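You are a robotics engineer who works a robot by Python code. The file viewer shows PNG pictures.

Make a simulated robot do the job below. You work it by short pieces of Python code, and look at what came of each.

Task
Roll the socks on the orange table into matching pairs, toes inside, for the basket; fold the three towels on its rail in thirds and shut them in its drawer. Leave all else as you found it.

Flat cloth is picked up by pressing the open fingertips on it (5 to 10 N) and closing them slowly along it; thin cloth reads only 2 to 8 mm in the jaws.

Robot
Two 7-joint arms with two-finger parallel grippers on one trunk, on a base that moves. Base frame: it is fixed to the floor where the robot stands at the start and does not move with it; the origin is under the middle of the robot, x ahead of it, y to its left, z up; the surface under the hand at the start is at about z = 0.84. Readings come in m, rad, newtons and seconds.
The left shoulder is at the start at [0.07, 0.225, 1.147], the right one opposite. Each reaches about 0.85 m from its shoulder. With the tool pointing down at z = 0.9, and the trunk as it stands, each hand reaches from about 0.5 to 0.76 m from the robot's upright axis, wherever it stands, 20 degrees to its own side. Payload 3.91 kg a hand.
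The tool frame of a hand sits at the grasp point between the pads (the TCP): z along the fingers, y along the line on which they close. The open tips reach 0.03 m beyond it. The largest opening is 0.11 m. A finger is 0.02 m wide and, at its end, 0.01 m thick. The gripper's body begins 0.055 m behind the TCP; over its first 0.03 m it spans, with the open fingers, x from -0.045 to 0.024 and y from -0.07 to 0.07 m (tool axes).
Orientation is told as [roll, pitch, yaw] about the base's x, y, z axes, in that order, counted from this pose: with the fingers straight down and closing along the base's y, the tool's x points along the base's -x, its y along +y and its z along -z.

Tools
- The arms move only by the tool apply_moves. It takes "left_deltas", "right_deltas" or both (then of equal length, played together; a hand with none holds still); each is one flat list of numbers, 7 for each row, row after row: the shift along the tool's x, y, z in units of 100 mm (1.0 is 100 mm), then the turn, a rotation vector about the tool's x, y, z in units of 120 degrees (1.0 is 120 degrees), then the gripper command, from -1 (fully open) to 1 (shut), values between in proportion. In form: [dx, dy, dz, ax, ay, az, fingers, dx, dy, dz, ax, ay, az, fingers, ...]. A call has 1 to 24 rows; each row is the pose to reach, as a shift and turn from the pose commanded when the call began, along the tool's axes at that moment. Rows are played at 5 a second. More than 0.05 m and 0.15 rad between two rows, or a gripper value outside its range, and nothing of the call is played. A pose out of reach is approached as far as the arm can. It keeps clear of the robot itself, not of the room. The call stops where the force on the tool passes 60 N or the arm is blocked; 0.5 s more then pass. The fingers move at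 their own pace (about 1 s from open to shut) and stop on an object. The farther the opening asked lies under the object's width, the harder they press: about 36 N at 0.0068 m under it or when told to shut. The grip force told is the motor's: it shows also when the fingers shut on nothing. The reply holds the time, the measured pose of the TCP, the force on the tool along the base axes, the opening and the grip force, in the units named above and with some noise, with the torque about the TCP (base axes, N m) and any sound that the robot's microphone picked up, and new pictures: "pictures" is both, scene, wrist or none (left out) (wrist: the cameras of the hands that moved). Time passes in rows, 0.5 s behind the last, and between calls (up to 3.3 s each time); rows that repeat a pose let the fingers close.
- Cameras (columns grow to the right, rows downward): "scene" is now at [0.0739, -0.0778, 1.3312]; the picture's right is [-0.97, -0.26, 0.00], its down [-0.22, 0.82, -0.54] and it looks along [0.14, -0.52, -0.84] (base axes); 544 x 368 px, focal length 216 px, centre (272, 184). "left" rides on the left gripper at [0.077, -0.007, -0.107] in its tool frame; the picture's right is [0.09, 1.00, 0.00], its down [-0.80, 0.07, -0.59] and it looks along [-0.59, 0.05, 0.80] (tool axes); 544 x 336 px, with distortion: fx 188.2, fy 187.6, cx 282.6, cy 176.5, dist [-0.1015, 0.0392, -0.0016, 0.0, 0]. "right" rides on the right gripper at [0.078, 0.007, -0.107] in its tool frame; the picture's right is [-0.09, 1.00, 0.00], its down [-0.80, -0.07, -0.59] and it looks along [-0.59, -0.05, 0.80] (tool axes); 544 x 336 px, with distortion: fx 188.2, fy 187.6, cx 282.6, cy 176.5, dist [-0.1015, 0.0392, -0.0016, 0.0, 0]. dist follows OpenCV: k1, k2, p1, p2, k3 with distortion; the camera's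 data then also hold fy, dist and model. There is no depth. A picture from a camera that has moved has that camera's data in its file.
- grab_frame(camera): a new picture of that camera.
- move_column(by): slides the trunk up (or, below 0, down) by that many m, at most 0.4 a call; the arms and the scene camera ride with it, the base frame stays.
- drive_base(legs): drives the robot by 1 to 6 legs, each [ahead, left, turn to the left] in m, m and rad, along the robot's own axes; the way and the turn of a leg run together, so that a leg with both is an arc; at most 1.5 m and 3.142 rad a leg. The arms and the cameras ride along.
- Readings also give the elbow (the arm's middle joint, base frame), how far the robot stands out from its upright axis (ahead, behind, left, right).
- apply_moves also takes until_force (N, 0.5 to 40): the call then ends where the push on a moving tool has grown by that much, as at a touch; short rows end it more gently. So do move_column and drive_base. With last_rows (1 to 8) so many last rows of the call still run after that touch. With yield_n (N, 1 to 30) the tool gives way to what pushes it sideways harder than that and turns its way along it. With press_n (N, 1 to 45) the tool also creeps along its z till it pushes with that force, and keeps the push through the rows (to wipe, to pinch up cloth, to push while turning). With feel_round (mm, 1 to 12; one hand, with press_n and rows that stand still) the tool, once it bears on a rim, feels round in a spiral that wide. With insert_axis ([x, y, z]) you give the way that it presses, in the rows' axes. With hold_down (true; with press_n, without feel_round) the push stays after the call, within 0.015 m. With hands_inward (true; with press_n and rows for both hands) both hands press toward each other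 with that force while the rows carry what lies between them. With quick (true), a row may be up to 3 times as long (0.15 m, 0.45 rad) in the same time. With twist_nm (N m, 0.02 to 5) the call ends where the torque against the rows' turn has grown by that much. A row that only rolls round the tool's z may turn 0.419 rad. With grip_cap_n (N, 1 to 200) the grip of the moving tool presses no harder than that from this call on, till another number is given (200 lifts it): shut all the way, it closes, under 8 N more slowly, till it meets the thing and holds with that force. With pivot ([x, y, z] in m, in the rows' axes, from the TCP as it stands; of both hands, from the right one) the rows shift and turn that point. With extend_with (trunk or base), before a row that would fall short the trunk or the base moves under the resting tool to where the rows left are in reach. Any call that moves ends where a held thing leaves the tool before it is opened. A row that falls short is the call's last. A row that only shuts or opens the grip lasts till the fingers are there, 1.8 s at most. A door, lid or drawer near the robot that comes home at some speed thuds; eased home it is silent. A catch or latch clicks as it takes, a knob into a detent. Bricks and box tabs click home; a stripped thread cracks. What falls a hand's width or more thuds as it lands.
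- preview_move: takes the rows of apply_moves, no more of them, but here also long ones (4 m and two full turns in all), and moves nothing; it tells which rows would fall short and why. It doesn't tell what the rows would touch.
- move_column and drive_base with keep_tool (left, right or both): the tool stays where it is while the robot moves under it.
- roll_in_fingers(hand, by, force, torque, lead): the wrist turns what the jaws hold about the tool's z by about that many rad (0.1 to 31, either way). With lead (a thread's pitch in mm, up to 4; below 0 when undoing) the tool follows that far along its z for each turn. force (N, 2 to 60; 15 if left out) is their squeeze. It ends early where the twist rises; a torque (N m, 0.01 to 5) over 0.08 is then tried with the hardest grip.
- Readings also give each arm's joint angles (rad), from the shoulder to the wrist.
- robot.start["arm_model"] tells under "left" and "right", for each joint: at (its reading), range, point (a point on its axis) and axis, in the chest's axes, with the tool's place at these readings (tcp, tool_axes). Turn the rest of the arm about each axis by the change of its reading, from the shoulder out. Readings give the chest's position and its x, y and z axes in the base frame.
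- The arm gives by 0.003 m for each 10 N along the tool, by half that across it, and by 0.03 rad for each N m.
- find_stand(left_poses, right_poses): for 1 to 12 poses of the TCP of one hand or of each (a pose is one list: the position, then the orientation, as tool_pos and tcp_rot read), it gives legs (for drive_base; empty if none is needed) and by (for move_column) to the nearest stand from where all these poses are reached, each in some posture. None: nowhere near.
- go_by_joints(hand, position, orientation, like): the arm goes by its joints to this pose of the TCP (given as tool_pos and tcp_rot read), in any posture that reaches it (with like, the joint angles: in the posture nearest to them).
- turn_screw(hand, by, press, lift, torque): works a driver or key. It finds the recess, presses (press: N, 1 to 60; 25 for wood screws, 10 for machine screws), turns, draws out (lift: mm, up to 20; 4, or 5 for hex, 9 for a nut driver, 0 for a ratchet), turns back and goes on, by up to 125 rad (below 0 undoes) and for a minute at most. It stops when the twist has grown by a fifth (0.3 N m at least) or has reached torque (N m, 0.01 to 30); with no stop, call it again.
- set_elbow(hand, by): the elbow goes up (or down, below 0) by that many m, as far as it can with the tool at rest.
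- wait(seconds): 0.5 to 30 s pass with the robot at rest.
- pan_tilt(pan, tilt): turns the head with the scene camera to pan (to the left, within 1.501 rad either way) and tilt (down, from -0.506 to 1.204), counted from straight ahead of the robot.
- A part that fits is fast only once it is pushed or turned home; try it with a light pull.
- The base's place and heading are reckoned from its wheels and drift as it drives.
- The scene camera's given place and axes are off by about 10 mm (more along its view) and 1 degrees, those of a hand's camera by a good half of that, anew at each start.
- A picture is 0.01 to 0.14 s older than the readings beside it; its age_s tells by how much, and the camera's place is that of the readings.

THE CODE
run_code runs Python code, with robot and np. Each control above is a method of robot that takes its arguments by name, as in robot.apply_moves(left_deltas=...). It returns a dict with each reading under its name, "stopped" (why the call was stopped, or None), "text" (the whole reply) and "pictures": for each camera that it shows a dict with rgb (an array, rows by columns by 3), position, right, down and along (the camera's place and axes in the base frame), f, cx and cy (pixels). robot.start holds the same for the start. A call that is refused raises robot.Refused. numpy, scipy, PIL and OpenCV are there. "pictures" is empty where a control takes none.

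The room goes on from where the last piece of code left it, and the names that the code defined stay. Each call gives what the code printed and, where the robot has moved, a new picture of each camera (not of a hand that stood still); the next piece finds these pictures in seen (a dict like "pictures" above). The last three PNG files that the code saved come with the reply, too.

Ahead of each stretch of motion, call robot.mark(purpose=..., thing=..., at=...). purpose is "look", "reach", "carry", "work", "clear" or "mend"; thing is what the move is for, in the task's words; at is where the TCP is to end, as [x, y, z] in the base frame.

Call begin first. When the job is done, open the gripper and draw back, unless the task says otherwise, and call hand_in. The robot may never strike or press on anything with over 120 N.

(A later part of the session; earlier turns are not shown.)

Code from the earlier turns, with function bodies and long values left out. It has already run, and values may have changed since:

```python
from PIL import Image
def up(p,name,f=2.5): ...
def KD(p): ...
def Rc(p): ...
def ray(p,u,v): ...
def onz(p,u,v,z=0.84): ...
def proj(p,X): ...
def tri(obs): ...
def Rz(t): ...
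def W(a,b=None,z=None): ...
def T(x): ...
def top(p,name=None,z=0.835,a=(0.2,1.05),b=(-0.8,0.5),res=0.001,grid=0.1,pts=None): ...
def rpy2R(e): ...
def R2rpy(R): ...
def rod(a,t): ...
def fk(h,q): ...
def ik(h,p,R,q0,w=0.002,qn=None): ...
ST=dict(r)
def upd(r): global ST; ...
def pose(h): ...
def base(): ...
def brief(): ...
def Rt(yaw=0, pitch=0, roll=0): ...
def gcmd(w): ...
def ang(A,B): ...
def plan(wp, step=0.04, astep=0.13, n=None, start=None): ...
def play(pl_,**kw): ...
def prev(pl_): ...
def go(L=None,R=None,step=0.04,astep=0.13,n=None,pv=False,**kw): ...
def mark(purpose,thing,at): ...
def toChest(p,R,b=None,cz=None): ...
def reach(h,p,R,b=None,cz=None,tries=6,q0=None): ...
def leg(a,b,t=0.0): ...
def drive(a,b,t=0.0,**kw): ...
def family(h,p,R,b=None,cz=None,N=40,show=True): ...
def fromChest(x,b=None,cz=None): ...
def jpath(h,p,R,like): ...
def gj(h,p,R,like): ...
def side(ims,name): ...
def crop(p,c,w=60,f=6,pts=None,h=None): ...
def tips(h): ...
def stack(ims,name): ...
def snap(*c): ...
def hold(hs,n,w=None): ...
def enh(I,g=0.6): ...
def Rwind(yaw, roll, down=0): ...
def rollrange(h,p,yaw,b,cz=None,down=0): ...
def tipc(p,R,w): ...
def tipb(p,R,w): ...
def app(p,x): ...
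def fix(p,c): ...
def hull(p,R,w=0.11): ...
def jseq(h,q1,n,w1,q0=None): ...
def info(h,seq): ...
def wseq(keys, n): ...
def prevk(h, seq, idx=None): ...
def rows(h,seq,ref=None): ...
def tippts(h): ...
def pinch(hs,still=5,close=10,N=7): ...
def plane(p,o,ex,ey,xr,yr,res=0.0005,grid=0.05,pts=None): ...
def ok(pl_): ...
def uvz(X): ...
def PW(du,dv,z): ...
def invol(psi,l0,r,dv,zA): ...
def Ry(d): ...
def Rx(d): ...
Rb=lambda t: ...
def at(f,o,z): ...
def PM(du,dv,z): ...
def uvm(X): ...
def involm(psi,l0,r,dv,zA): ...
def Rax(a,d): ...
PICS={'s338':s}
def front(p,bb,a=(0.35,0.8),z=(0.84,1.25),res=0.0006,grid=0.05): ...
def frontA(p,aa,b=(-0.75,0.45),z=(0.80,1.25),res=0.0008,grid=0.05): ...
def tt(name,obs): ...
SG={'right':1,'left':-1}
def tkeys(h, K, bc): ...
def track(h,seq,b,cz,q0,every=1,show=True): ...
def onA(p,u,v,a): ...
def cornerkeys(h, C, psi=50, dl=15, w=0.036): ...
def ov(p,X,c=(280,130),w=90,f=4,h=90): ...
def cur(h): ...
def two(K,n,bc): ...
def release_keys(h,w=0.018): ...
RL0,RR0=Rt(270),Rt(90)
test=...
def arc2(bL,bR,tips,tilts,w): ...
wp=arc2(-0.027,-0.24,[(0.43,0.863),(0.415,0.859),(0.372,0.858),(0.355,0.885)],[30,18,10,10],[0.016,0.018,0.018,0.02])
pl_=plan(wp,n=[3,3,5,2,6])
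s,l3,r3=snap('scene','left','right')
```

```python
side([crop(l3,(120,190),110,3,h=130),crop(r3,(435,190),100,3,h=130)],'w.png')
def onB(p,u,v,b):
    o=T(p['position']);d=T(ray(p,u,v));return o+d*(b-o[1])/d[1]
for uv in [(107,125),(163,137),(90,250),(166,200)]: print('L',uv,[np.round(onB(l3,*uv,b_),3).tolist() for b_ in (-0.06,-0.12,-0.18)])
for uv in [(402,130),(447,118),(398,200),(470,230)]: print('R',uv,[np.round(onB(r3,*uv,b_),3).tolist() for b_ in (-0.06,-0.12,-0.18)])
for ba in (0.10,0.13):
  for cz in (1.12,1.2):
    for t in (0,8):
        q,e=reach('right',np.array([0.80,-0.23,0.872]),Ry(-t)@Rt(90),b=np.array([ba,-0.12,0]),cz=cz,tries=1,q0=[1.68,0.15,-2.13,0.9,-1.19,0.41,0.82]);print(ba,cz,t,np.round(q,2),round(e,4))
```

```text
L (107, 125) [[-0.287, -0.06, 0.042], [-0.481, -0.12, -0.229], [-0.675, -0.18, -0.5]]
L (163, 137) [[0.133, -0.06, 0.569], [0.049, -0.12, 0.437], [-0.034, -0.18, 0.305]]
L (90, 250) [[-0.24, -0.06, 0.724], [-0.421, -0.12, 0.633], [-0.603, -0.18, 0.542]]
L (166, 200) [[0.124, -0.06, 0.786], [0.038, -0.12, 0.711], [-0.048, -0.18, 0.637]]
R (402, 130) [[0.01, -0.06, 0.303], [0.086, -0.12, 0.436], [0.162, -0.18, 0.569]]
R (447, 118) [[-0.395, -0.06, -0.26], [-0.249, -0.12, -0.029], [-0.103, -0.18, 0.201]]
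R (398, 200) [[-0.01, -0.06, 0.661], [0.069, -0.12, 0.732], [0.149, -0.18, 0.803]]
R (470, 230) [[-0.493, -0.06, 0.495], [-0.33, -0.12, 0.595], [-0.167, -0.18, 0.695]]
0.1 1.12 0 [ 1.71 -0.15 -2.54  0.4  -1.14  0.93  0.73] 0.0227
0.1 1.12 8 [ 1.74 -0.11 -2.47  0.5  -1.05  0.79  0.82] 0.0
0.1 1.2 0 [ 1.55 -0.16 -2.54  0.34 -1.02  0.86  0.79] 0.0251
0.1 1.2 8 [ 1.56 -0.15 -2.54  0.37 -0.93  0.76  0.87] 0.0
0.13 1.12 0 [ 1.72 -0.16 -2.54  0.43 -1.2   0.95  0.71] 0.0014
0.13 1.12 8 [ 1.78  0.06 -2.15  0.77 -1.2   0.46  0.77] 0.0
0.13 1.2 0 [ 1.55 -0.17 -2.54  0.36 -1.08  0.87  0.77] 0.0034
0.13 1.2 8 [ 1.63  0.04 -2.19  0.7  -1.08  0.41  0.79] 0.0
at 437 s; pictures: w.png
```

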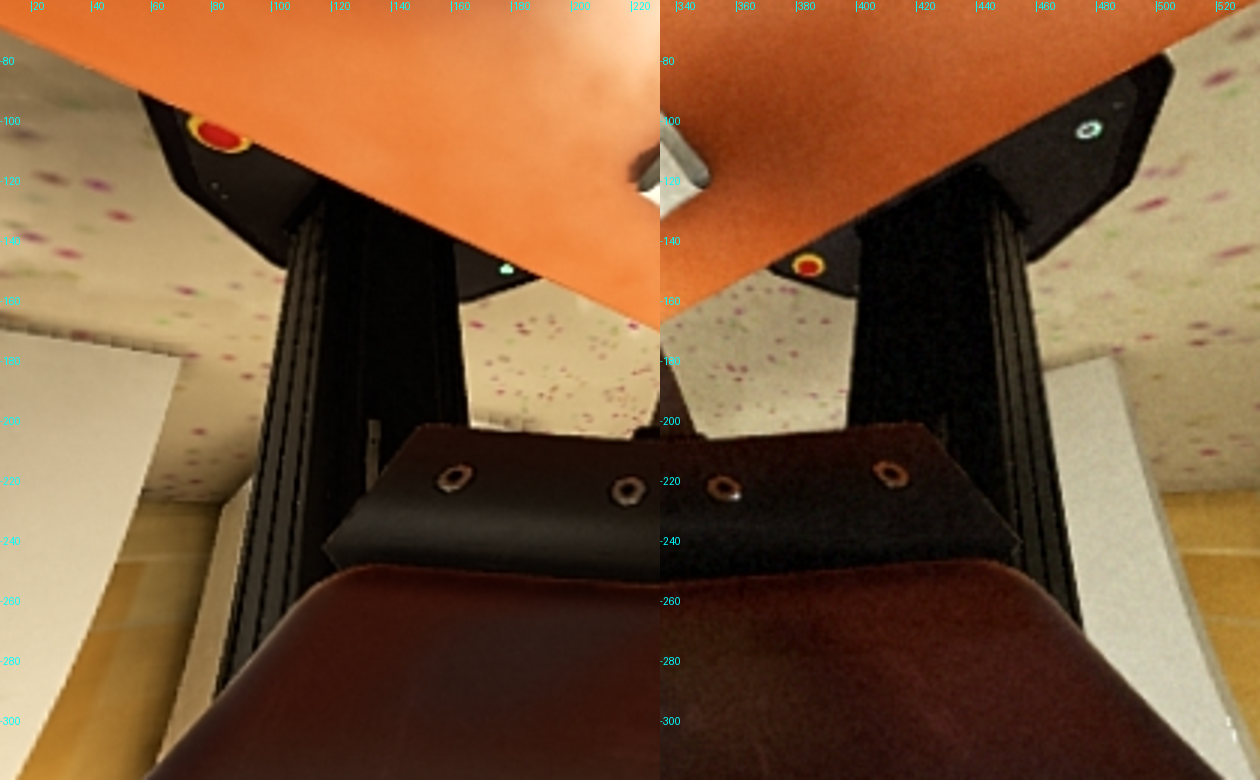

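```python
E=tt('estop',[(l3,83,104),(r3,384,148.5)]);tt('led',[(l3,178.7,149.5),(r3,478,103)])
b0=base()
for uv in [(56,91),(70,121),(103,148)]: print('L',np.round(T(onz(l3,*uv,E[2]-0.03))-[b0[0],b0[1],0],3))
for uv in [(502,77),(506,84),(493,120),(458,147)]: print('R',np.round(T(onz(r3,*uv,E[2]-0.03))-[b0[0],b0[1],0],3))
lb=PICS['b'][1]
top(lb,'t.png',z=E[2]-0.03,a=(-0.35,0.5),b=(-0.95,-0.1),grid=0.05)
for bb in [(0.07,-0.40),(0.07,-0.45),(0.09,-0.40),(0.10,-0.42)]:
  for cz in (1.12,1.2):
    o=[]
    for h,p in (('right',(0.876,-0.582,0.935)),('left',(0.876,-0.315,0.925))):
        q,e=reach(h,np.array(p),Rwind(SG[h]*48,0,18),b=np.array([*bb,0]),cz=cz,tries=1,q0=[1.35,0.56,-1.85,0.95,0.18,0.44,-1.6]);o.append((np.round(q,2).tolist(),round(float(e),4)))
    print(bb,cz,o)
```

```text
estop [-0.057  0.076  0.287] [[2.2, -2.9], [1.1, 2.2]]
led [-0.066 -0.288  0.277] [[0.8, -1.5], [1.2, 2.1]]
L [-0.08   0.251  0.257]
L [-0.173  0.192  0.257]
L [-0.244  0.07   0.257]
R [-0.011 -0.234  0.257]
R [-0.041 -0.231  0.257]
R [-0.154 -0.164  0.257]
R [-0.216 -0.035  0.257]
(0.07, -0.4) 1.12 [([1.47, 0.51, -1.87, 0.7, 0.06, 0.64, -1.54], 0.0), ([1.46, 0.38, -1.86, 0.75, 0.03, 0.46, -1.54], 0.0)]
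(0.07, -0.4) 1.2 [([1.27, 0.35, -1.79, 0.38, 0.12, 0.76, -1.61], 0.0), ([1.28, 0.24, -1.82, 0.46, 0.12, 0.56, -1.59], 0.0)]
(0.07, -0.45) 1.12 [([1.48, 0.47, -1.87, 0.75, 0.04, 0.54, -1.54], 0.0), ([1.46, 0.45, -1.87, 0.73, 0.05, 0.54, -1.54], 0.0)]
(0.07, -0.45) 1.2 [([1.29, 0.33, -1.82, 0.49, 0.13, 0.63, -1.59], 0.0), ([1.27, 0.3, -1.81, 0.44, 0.13, 0.65, -1.6], 0.0)]
(0.09, -0.4) 1.12 [([1.49, 0.62, -1.88, 0.88, 0.05, 0.56, -1.56], 0.0), ([1.48, 0.47, -1.86, 0.92, 0.03, 0.38, -1.55], 0.0)]
(0.09, -0.4) 1.2 [([1.31, 0.5, -1.85, 0.67, 0.16, 0.63, -1.59], 0.0), ([1.31, 0.37, -1.85, 0.71, 0.14, 0.45, -1.59], 0.0)]
(0.1, -0.42) 1.12 [([1.51, 0.64, -1.88, 0.97, 0.04, 0.49, -1.56], 0.0), ([1.49, 0.55, -1.87, 0.99, 0.03, 0.38, -1.56], 0.0)]
(0.1, -0.42) 1.2 [([1.33, 0.54, -1.86, 0.79, 0.16, 0.54, -1.6], 0.0), ([1.32, 0.45, -1.86, 0.8, 0.15, 0.44, -1.6], 0.0)]
at 437 s; pictures: t.png
```

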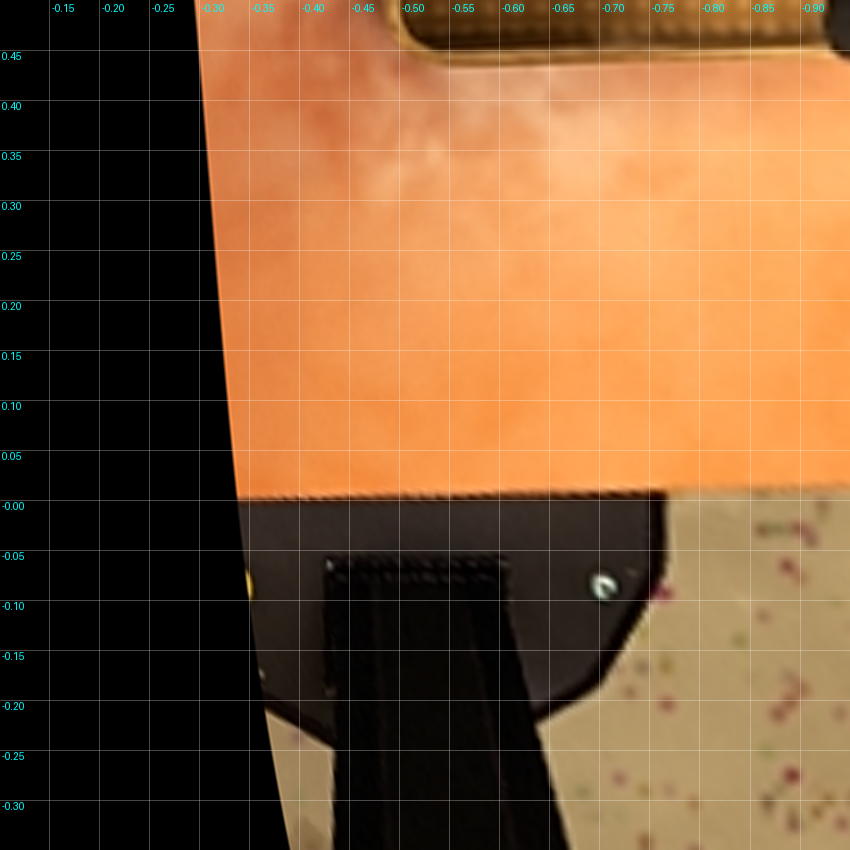

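```python
def ready(z=1.02):
    b0=base();P={}
    for h in ('left','right'):
        s_=SG[h];P[h]=wseq([cur(h),(np.array([b0[0]+0.62,b0[1]-s_*0.205,z]),s_*45,0,15,0.036)],[15])
        info(h,P[h])
    return P
P=ready()
if ok(P):
    mark('reach','red striped towel',(0.72,-0.615,1.02)); play(P)
    drive(0.10,-0.415); brief()
s,l,r_=snap('scene','left','right');PICS['i']=[s,l,r_]
Image.fromarray(s['rgb']).resize((1088,736),Image.BICUBIC).save('s.png')
side([Image.fromarray(l['rgb']).resize((816,504),Image.BICUBIC),Image.fromarray(r_['rgb']).resize((816,504),Image.BICUBIC)],'w.png')
```

```text
left 15 max step 0.013 max turn 0.144 lowest 0.961
right 15 max step 0.013 max turn 0.144 lowest 0.962
t 443.6 stopped None base [ 0.0954 -0.4116 -0.003 ] chest z 1.1993
left [ 0.7155 -0.2122  1.0191] rpy [  1.   75.  135.4] F [-1.7  0.4 -0.6] open 0.0355 grip 0.0 q [1.714, 1.189, -2.121, 1.777, 0.147, 0.208, -1.658] elb [0.29 0.09 1.21]
right [ 0.7112 -0.6232  1.0194] rpy [  -0.3   75.  -136.3] F [ 1.7 -2.  -3.7] open 0.0359 grip 0.0 q [1.682, 1.218, -2.079, 1.787, 0.126, 0.206, -1.676] elb [ 0.28 -0.91  1.2 ]
at 444 s; pictures: scene, right, left, s.png, w.png
```

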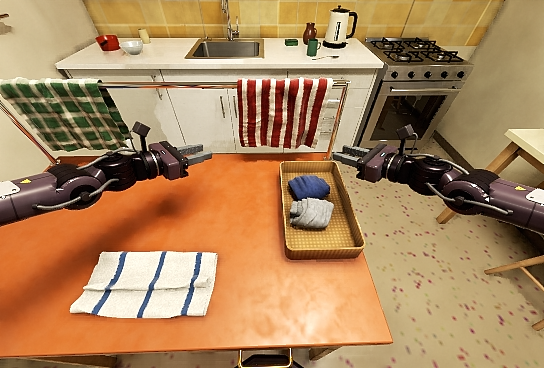

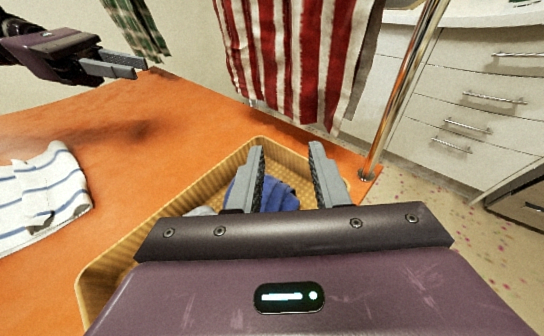

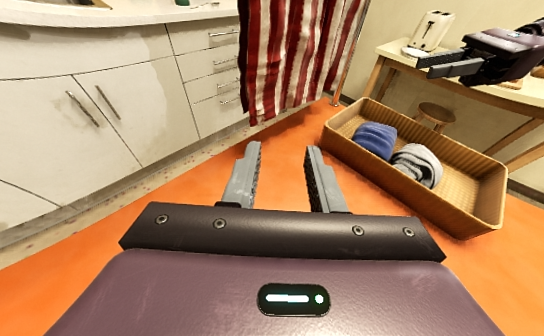

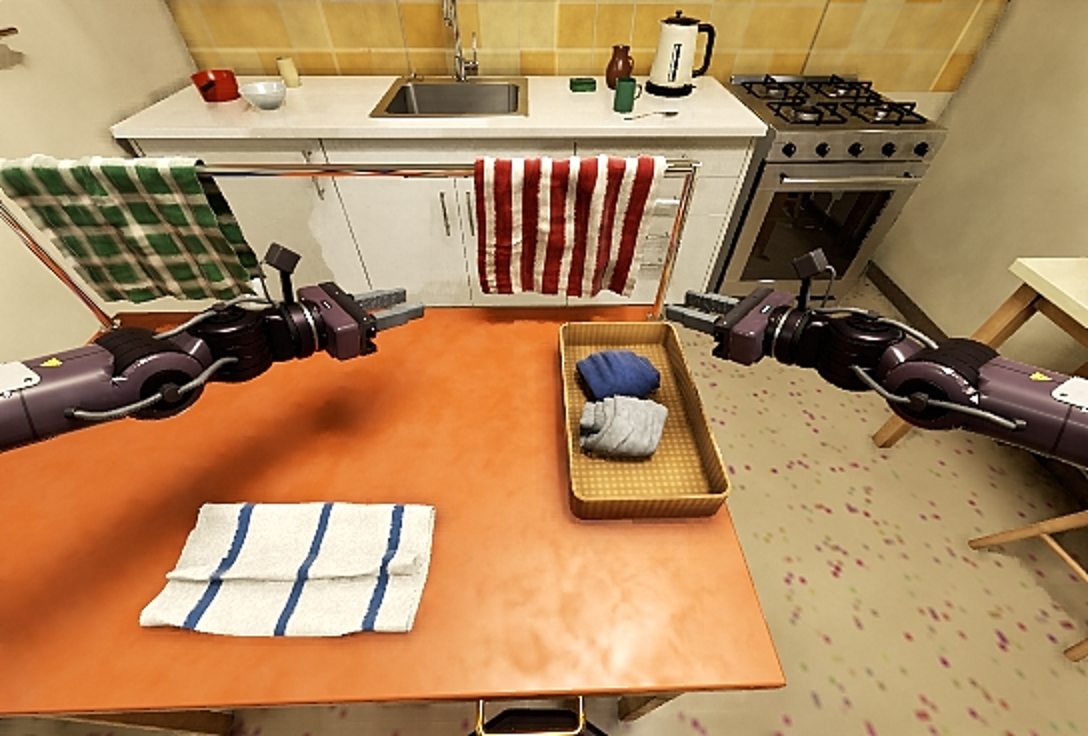

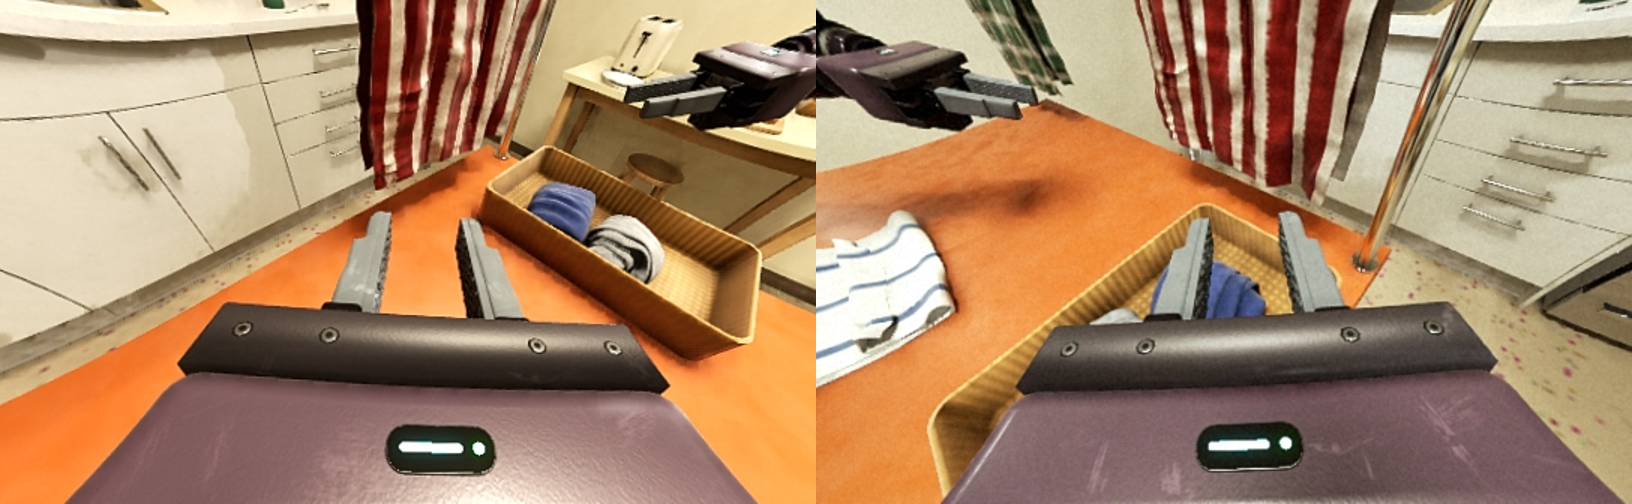

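```python
side([crop(l,(258,105),25,10,h=30),crop(r_,(345,140),35,10,h=45),crop(l,(332,90),25,10,h=25)],'w.png')
side([crop(s,(285,145),55,9,h=25),crop(r_,(245,85),25,10,h=25)],'f.png')
side([top(s,z=0.902,a=(0.4,0.95),b=(-0.75,-0.35),grid=0.05),top(l,z=0.902,a=(0.4,0.95),b=(-0.75,-0.35),grid=0.05),top(r_,z=0.902,a=(0.4,0.95),b=(-0.75,-0.35),grid=0.05)],'t.png')
```

```text
at 444 s; pictures: w.png, f.png, t.png
```

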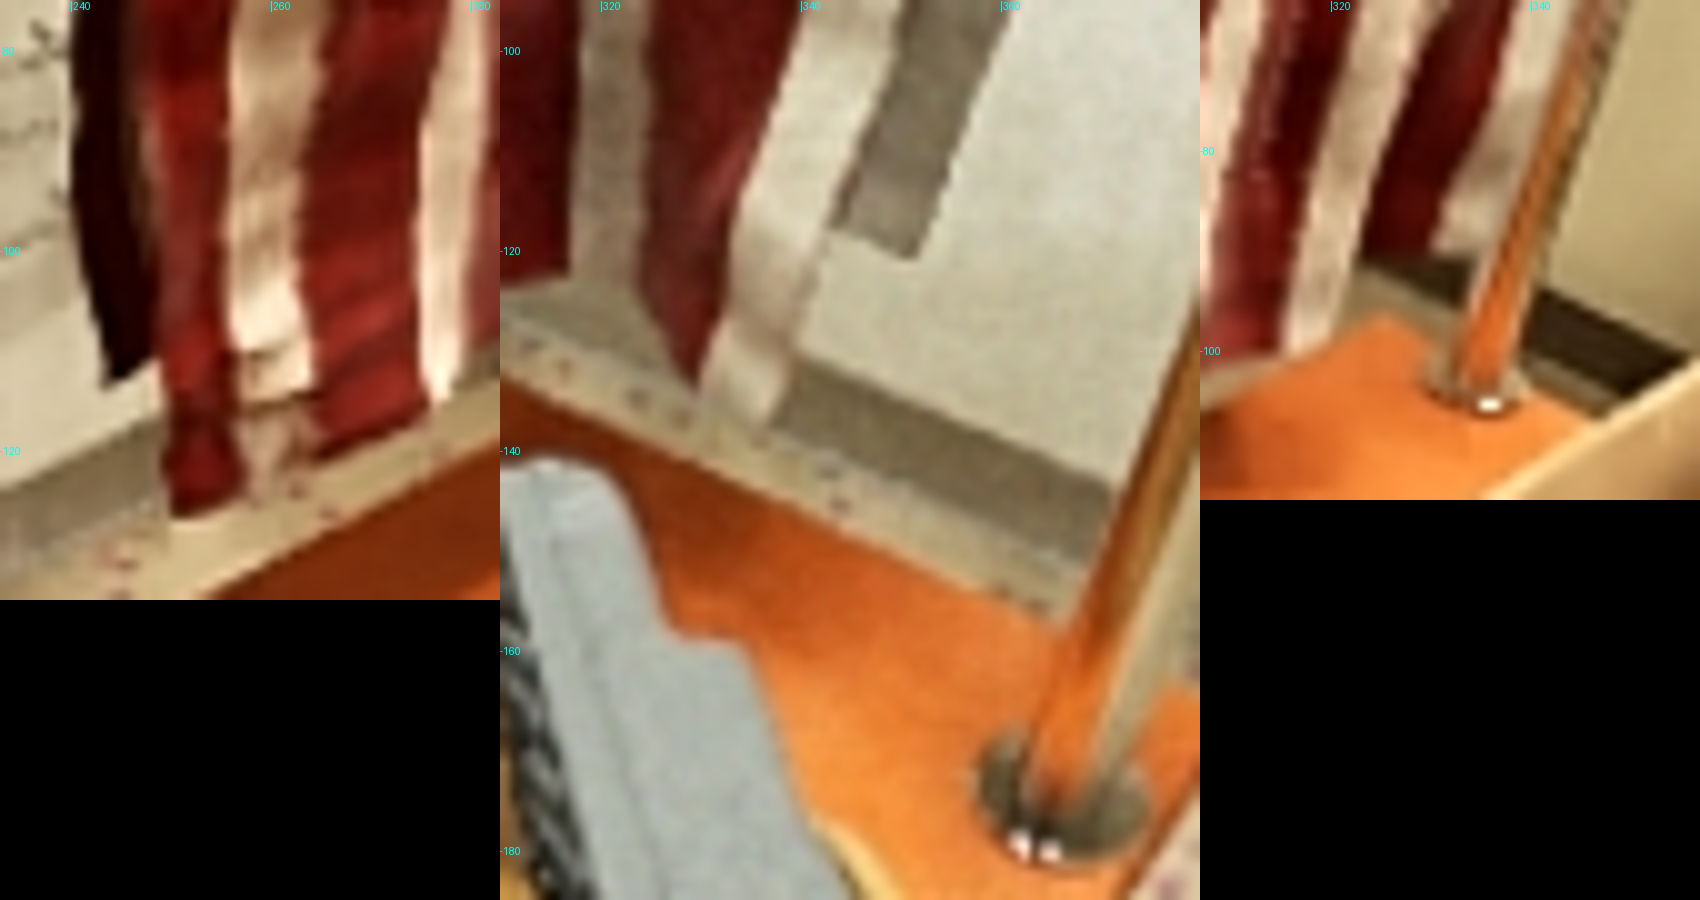

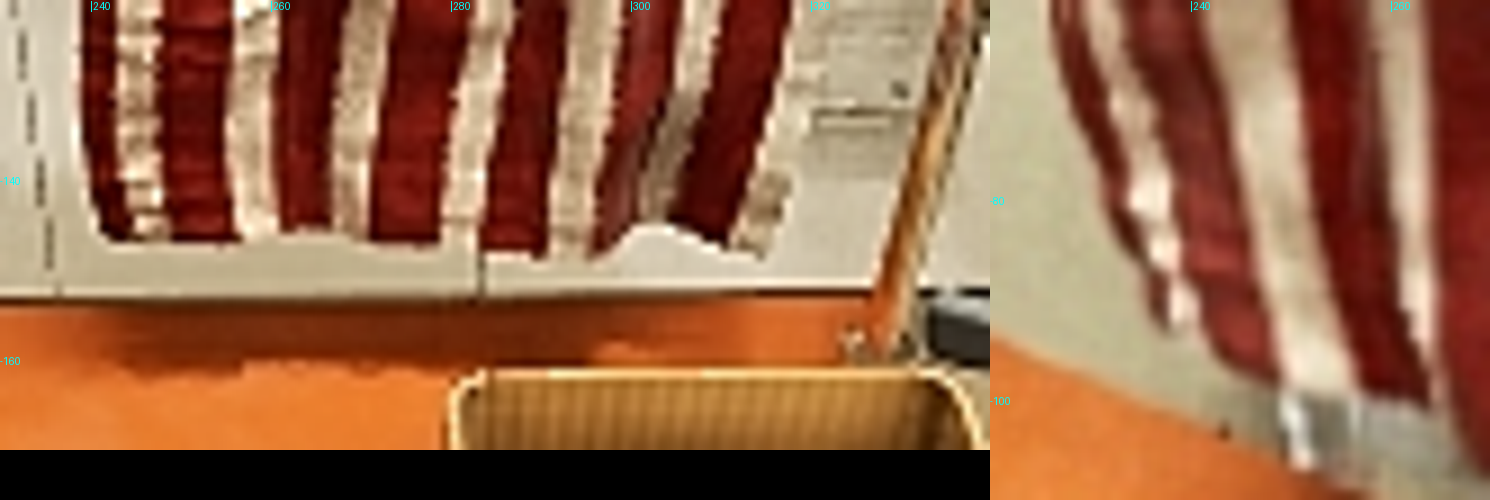

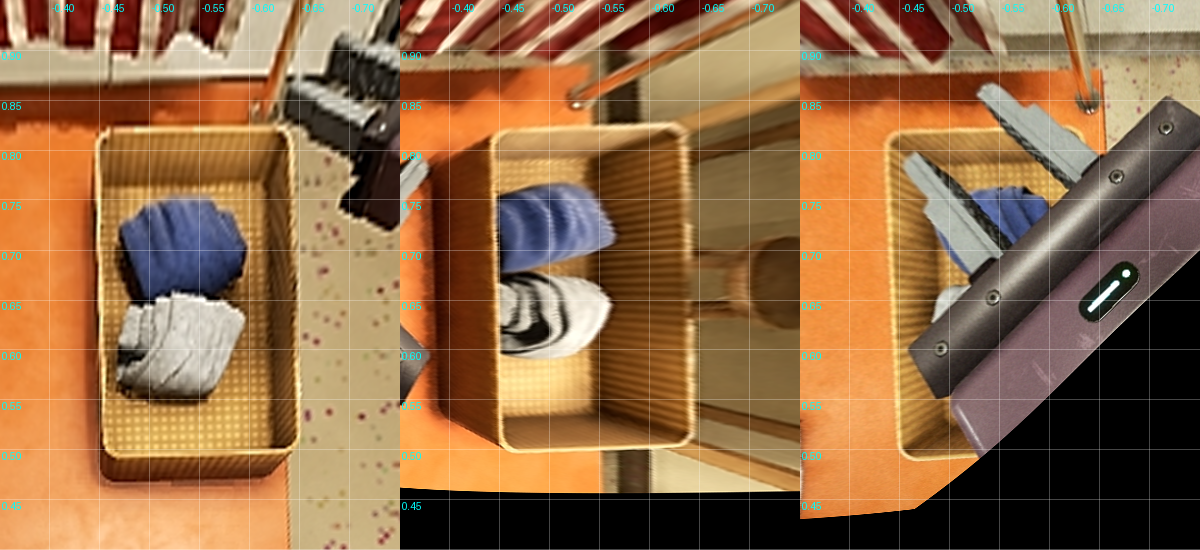

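```python
CL=tt('front L',[(l,250,126.8),(s,241,146),(r_,238,93)])
CR=tt('front R',[(r_,336,138.5),(s,314.5,148.8),(l,333.5,91)])
tt('stripe R',[(r_,329.7,134.5),(s,311,147.5),(l,330,90.2)])
PO=tt('post',[(r_,366,175.5),(l,334.5,103),(s,328,158.5)])
print(T(onz(r_,366,175.5,0.845)))
for a in (0.90,0.91,0.92): print(a,'back R',np.round(onA(r_,351.3,121,a),3),'back L',np.round(onA(l,243.7,114,a),3))
def boxpts(w):
    # dense points on the gripper's parts, tool frame
    P=[]
    def box(x,y,z,n=5):
        g=np.stack(np.meshgrid(np.linspace(*x,n),np.linspace(*y,2*n),np.linspace(*z,n)),-1).reshape(-1,3);P.append(g)
    for sg in(-1,1):
        box((-.01,.01),(sg*w/2,sg*(w/2+.011)),(0,.03));box((-.011,.011),(sg*w/2,sg*(w/2+.02)),(-.055,0.005))
    box((-.045,.024),(-.07,.07),(-.115,-.055),9);box((.058,.105),(-.025,.03),(-.135,-.09))
    P.append(np.array([[0.05*np.cos(t),0.05*np.sin(t),z] for t in np.arange(16)*np.pi/8 for z in np.linspace(-.12,-.30,8)]))
    return np.vstack(P)
def clear_(p,R,w,post):
    X=p+boxpts(w)@R.T
    dp=np.hypot(X[:,0]-post[0],X[:,1]-post[1]).min()-0.009
    m=(X[:,0]>0.485)&(X[:,0]<0.838)&(X[:,1]>-0.66)&(X[:,1]<-0.43)
    return round(dp,4),round((X[m,2].min()-0.903) if m.any() else 1,4),round(X[:,2].min()-0.842,4)
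for psi,dl in [(50,15),(45,22),(45,28),(42,25),(50,25)]:
    print(psi,dl,[clear_(*k,PO) for k in cornerkeys('right',CR,psi,dl)])
```

```text
front L [ 0.876 -0.305  0.925] [[1.0, -0.7], [-0.8, 0.3], [0.7, -0.1]]
front R [ 0.882 -0.567  0.911] [[1.7, 1.0], [-1.3, -0.1], [1.0, -0.4]]
stripe R [ 0.884 -0.554  0.915] [[2.3, -0.2], [-1.3, 0.1], [1.3, 0.1]]
post [ 0.9   -0.631  0.848] [[2.8, -0.5], [1.1, -0.2], [-1.5, 0.6]]
[ 0.8984 -0.6268  0.845 ]
0.9 back R [ 0.9   -0.577  0.941] back L [ 0.9   -0.308  0.934]
0.91 back R [ 0.91  -0.572  0.934] back L [ 0.91  -0.315  0.927]
0.92 back R [ 0.92  -0.568  0.927] back L [ 0.92  -0.322  0.919]
50 15 [(np.float64(0.0373), np.float64(-0.0001), np.float64(0.0609)), (np.float64(0.0066), np.float64(-0.0041), np.float64(0.0569)), (np.float64(0.0068), np.float64(-0.0041), np.float64(0.0569))]
45 22 [(np.float64(0.037), np.float64(0.008), np.float64(0.069)), (np.float64(0.0096), np.float64(0.004), np.float64(0.065)), (np.float64(0.0047), np.float64(0.004), np.float64(0.065))]
45 28 [(np.float64(0.0369), np.float64(0.0062), np.float64(0.0672)), (np.float64(0.0096), np.float64(0.0112), np.float64(0.0632)), (np.float64(-0.0013), np.float64(0.0112), np.float64(0.0632))]
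42 25 [(np.float64(0.0368), np.float64(0.0074), np.float64(0.0684)), (np.float64(0.0113), np.float64(0.0076), np.float64(0.0644)), (np.float64(0.0049), np.float64(0.0076), np.float64(0.0644))]
50 25 [(np.float64(0.0357), np.float64(0.0074), np.float64(0.0684)), (np.float64(0.0066), np.float64(0.0076), np.float64(0.0644)), (np.float64(-0.0018), np.float64(0.0076), np.float64(0.0644))]
at 444 s; pictures: none, as the robot has not moved
```

```python
def cornerkeys2(h,C,psi=50,dl=15,ro=0,w=0.036,dz=0.009,pen=0.02,ins=0.012,out=0.011):
    # dz: height of the fingertip's centre above the hem
    s=SG[h];R=Rwind(s*psi,s*ro,dl);off=0.03*R[:,2]+(w/2)*R[:,1]*np.sign(R[0,1]);o=[]
    for da,db,z in [(-0.03,-0.028,0.012),(pen-0.006,-out,0.001),(pen,ins,0)]:
        p=np.array([C[0]+da,C[1]+s*db,0])-off;p[2]=C[2]+dz+z-0.03*R[2,2];o.append((p,R,w))
    return o
PO=np.array([0.90,-0.629]);CR=np.array([0.883,-0.567,0.912])
res=[]
for psi in (32,36,40,44,48):
  for dl in (18,22,26,30,34):
    for ro in (-30,-20,-10,0,10,20):
        k=cornerkeys2('right',CR,psi,dl,ro,0.032,0.012,0.018,0.013,0.009)
        c=np.array([clear_(*x,PO) for x in k]).min(0);res.append((min(c[0],c[1]),psi,dl,ro,c[0],c[1]))
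res.sort(reverse=True)
for psi in (32,36,40,44,48):
    for x in [x for x in res if x[1]==psi][:3]: print(np.round(x,4))
```

```text
[ 0.0178 32.     26.      0.      0.0179  0.0178]
[ 0.0158 32.     30.     10.      0.0175  0.0158]
[ 0.0139 32.     30.      0.      0.0139  0.0243]
[ 0.0128 36.     30.     10.      0.0128  0.0181]
[ 0.0128 36.     26.      0.      0.0128  0.0178]
[ 0.0111 36.     26.     10.      0.0159  0.0111]
[ 0.0122 40.     26.     10.      0.0122  0.0124]
[ 0.0111 40.     22.      0.      0.012   0.0111]
[ 0.0085 40.     30.     10.      0.0085  0.0193]
[ 0.0082 44.     26.     10.      0.0082  0.0136]
[ 0.008  44.     22.      0.      0.008   0.0111]
[ 0.0068 44.     22.     10.      0.011   0.0068]
[ 0.0075 48.     22.     10.      0.0075  0.0081]
[ 0.0049 48.     22.      0.      0.0049  0.0111]
[ 0.0045 48.     18.      0.      0.0084  0.0045]
at 444 s; pictures: none, as the robot has not moved
```

```python
CL=np.array([0.878,-0.305,0.923])
kL=cornerkeys2('left',CL,48,17,0,0.034,0.009,0.02,0.013,0.012);kR=cornerkeys2('right',CR,40,25,5,0.032,0.012,0.018,0.014,0.009)
print([clear_(*x,PO) for x in kR])
full=plan({'left':kL,'right':kR},n=[6,3,3]);print(ok(full), np.array([clear_(*x,PO) for x in full['right']]).min(0))
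pl_=plan({'left':kL[:1],'right':kR[:1]},n=[6])
if ok(pl_):
    mark('reach','red striped towel',kR[2][0]); play(pl_); brief()
s,l2,r2=snap('scene','left','right')
side([ov(l2,[CL]),ov(r2,[CR,(*PO,0.845),(*PO,0.90),(*PO,0.95),(*PO,1.0)],c=(330,130),w=120,f=4)],'w.png')
```

```text
[(np.float64(0.0366), np.float64(0.0252), np.float64(0.0828)), (np.float64(0.014), np.float64(0.0137), np.float64(0.0718)), (np.float64(0.0104), np.float64(0.0134), np.float64(0.0708))]
True [0.0104 0.0134 0.0708]
t 445.9 stopped None base [ 0.0954 -0.4116 -0.003 ] chest z 1.1993
left [ 0.816  -0.266   0.9526] rpy [  0.8  72.9 132.8] F [-2.3  0.6 -1.8] open 0.0355 grip 0.0 q [1.482, 0.747, -2.03, 1.243, 0.237, 0.309, -1.56] elb [0.4  0.   1.17]
right [ 0.8225 -0.5998  0.9484] rpy [ -10.3   64.4 -151.4] F [ 1.6 -2.8 -3.5] open 0.0331 grip 0.2 q [1.538, 0.796, -2.005, 1.283, 0.024, 0.213, -1.473] elb [ 0.38 -0.84  1.18]
  >> left joints allow a turn about the tool's z of: [1.745, -6.283]
  >> right joints allow a turn about the tool's z of: [6.283, -1.92]
at 446 s; pictures: scene, right, left, w.png
```

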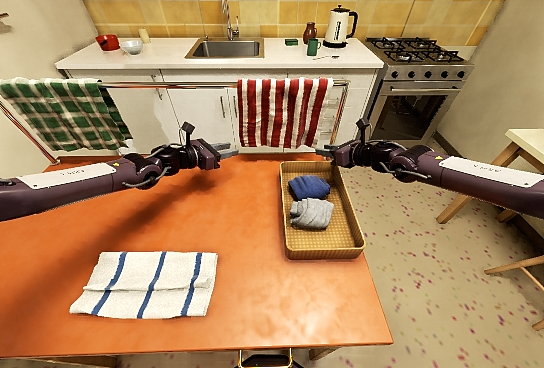

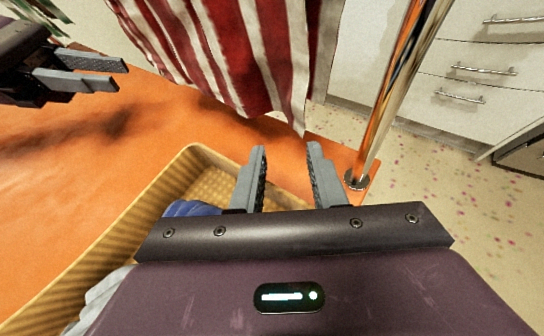

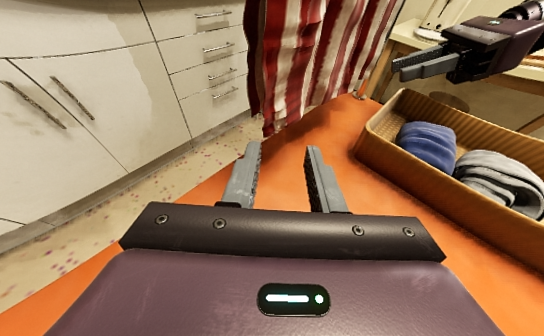

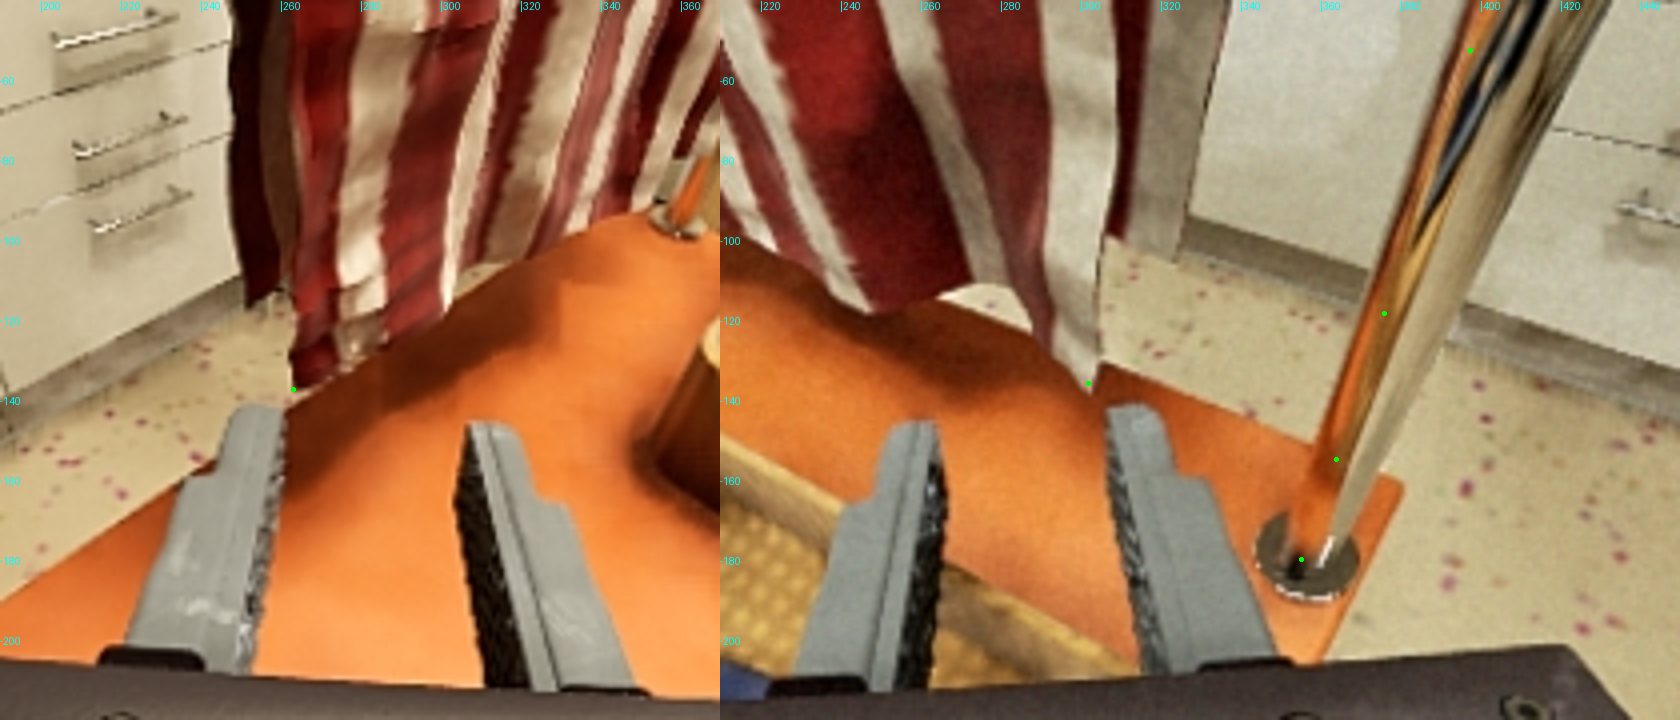

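```python
pl_=plan({'left':kL[1:],'right':kR[1:]},n=[4,3])
if ok(pl_): play(pl_); brief()
s,l3,r3=snap('scene','left','right')
side([ov(l3,[CL],c=(280,150)),ov(r3,[CR],c=(280,150))],'w.png')
```

```text
t 448.3 stopped None base [ 0.0954 -0.4116 -0.003 ] chest z 1.1993
left [ 0.8649 -0.3088  0.9416] rpy [ -0.3  73.2 131.6] F [ 0.6  0.3 -2. ] open 0.0355 grip 0.1 q [1.398, 0.511, -1.965, 0.934, 0.227, 0.37, -1.522] elb [ 0.43 -0.06  1.14]
right [ 0.8695 -0.5585  0.9378] rpy [ -10.3   64.4 -151.4] F [ 1.3 -4.  -3.5] open 0.0331 grip 0.0 q [1.468, 0.574, -1.96, 1.012, 0.016, 0.257, -1.436] elb [ 0.42 -0.78  1.16]
  >> left joints allow a turn about the tool's z of: [1.92, -6.283]
  >> right joints allow a turn about the tool's z of: [6.283, -1.92]
at 448 s; pictures: scene, right, left, w.png
```

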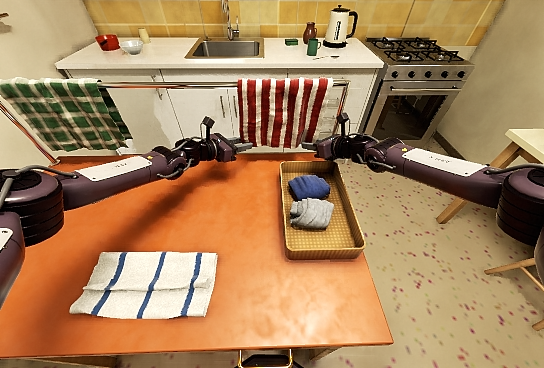

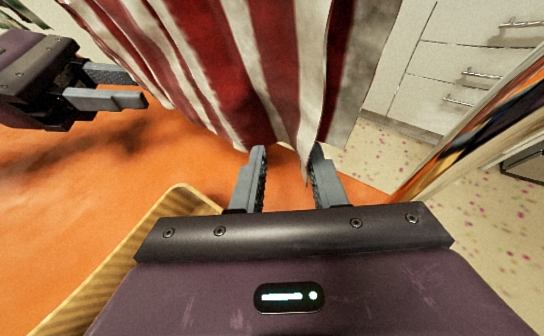

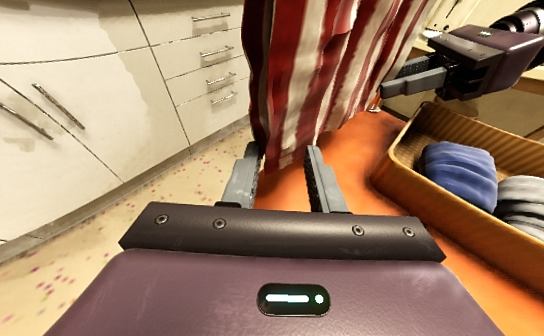

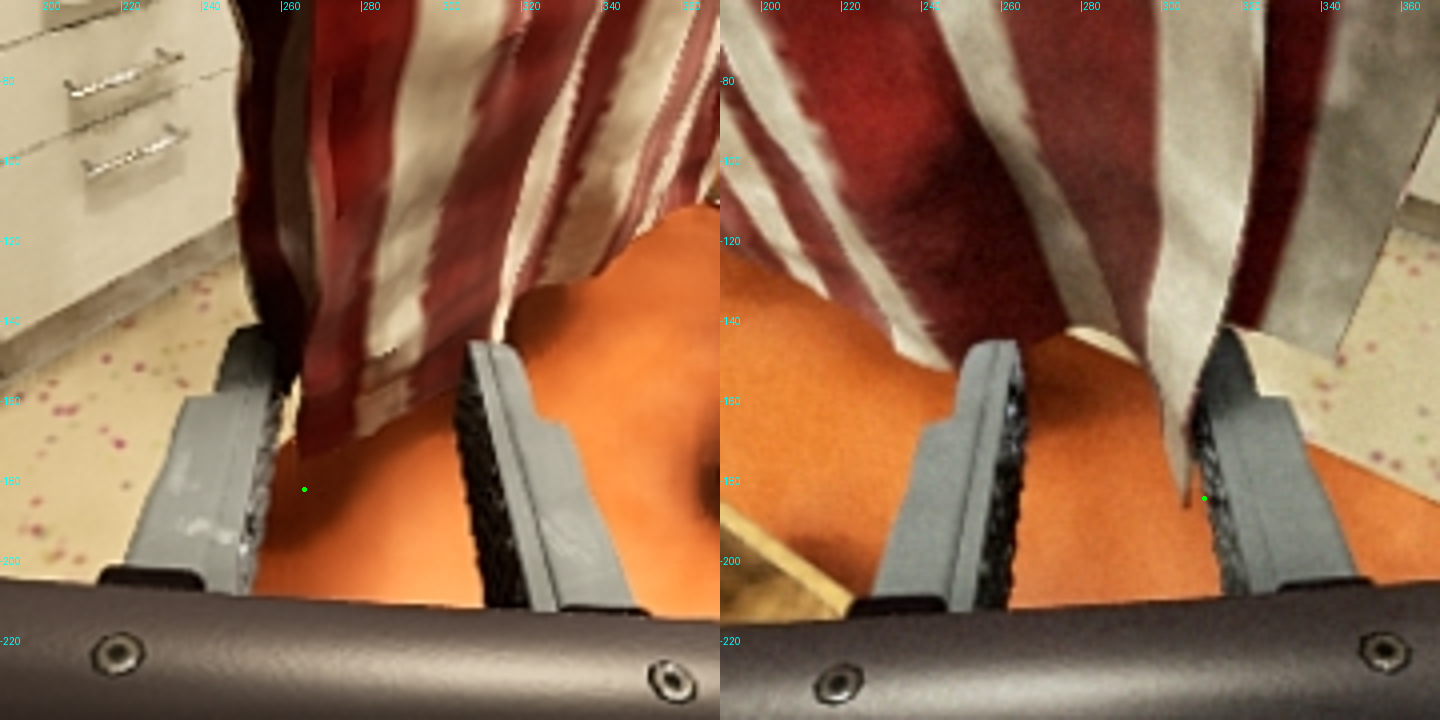

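```python
mark('work','red striped towel',(0.775,-0.565,1.0))
pl,Rl=pose('left');pr,Rr_=pose('right')
pl_=plan({'left':[(pl+[-0.004,-0.002,0],Rl,0.02),(None,None,0),(None,None,0)],'right':[(pr+[0,0.002,0],Rr_,0.02),(None,None,0),(None,None,0)]},n=[1,2,2])
play(pl_);print(ST['left_opening'],ST['right_opening'])
bc=-0.434
pl_=two([(0.835,0.126,0.958,46,8,20,0),(0.775,0.129,1.01,52,35,16,0)],[3,4],bc)
print(np.array([clear_(*x,PO) for x in pl_['right']]).min(0))
info('left',pl_['left']);info('right',pl_['right'])
if ok(pl_): play(pl_); brief()
s,l3,r3=snap('scene','left','right')
```

```text
0.0025 0.0021
[0.0187 0.0155 0.0741]
left 7 max step 0.024 max turn 0.115 lowest 0.916
right 7 max step 0.023 max turn 0.115 lowest 0.916
t 452.0 stopped None base [ 0.0954 -0.4116 -0.003 ] chest z 1.1992
left [ 0.7751 -0.3051  1.0105] rpy [  63.    52.3 -164.1] F [-1.   0.7 -1.4] open 0.0025 grip 36.5 q [1.513, 0.869, -1.859, 1.508, 0.044, 0.246, -1.063] elb [0.37 0.03 1.18]
right [ 0.7756 -0.5627  1.0094] rpy [-63.   52.4 163.8] F [ 1.8 -1.6 -3.6] open 0.0019 grip 36.0 q [1.497, 0.934, -1.838, 1.477, 0.028, 0.344, -1.091] elb [ 0.35 -0.87  1.18]
  >> left joints allow a turn about the tool's z of: [2.269, -5.411]
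  >> right joints allow a turn about the tool's z of: [5.236, -2.269]
at 452 s; pictures: scene, right, left
```

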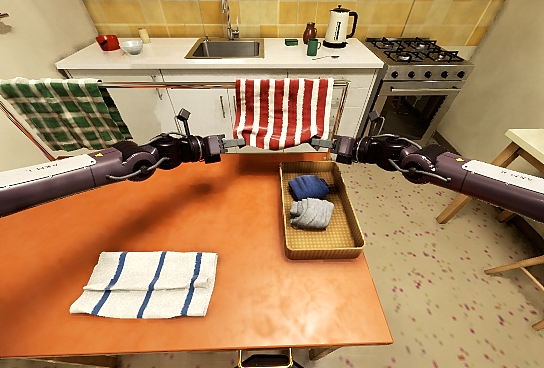

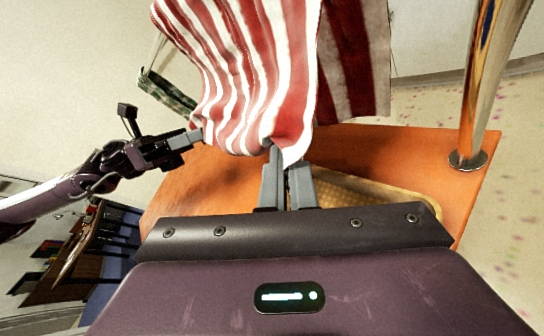

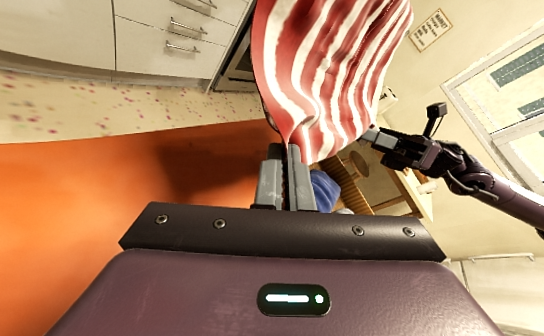

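```python
side([crop(l3,(280,110),50,8,h=60),crop(s,(250,120),35,9,h=45)],'w.png')
side([crop(r3,(280,90),130,4,h=90)],'f.png')
```

```text
at 452 s; pictures: w.png, f.png
```

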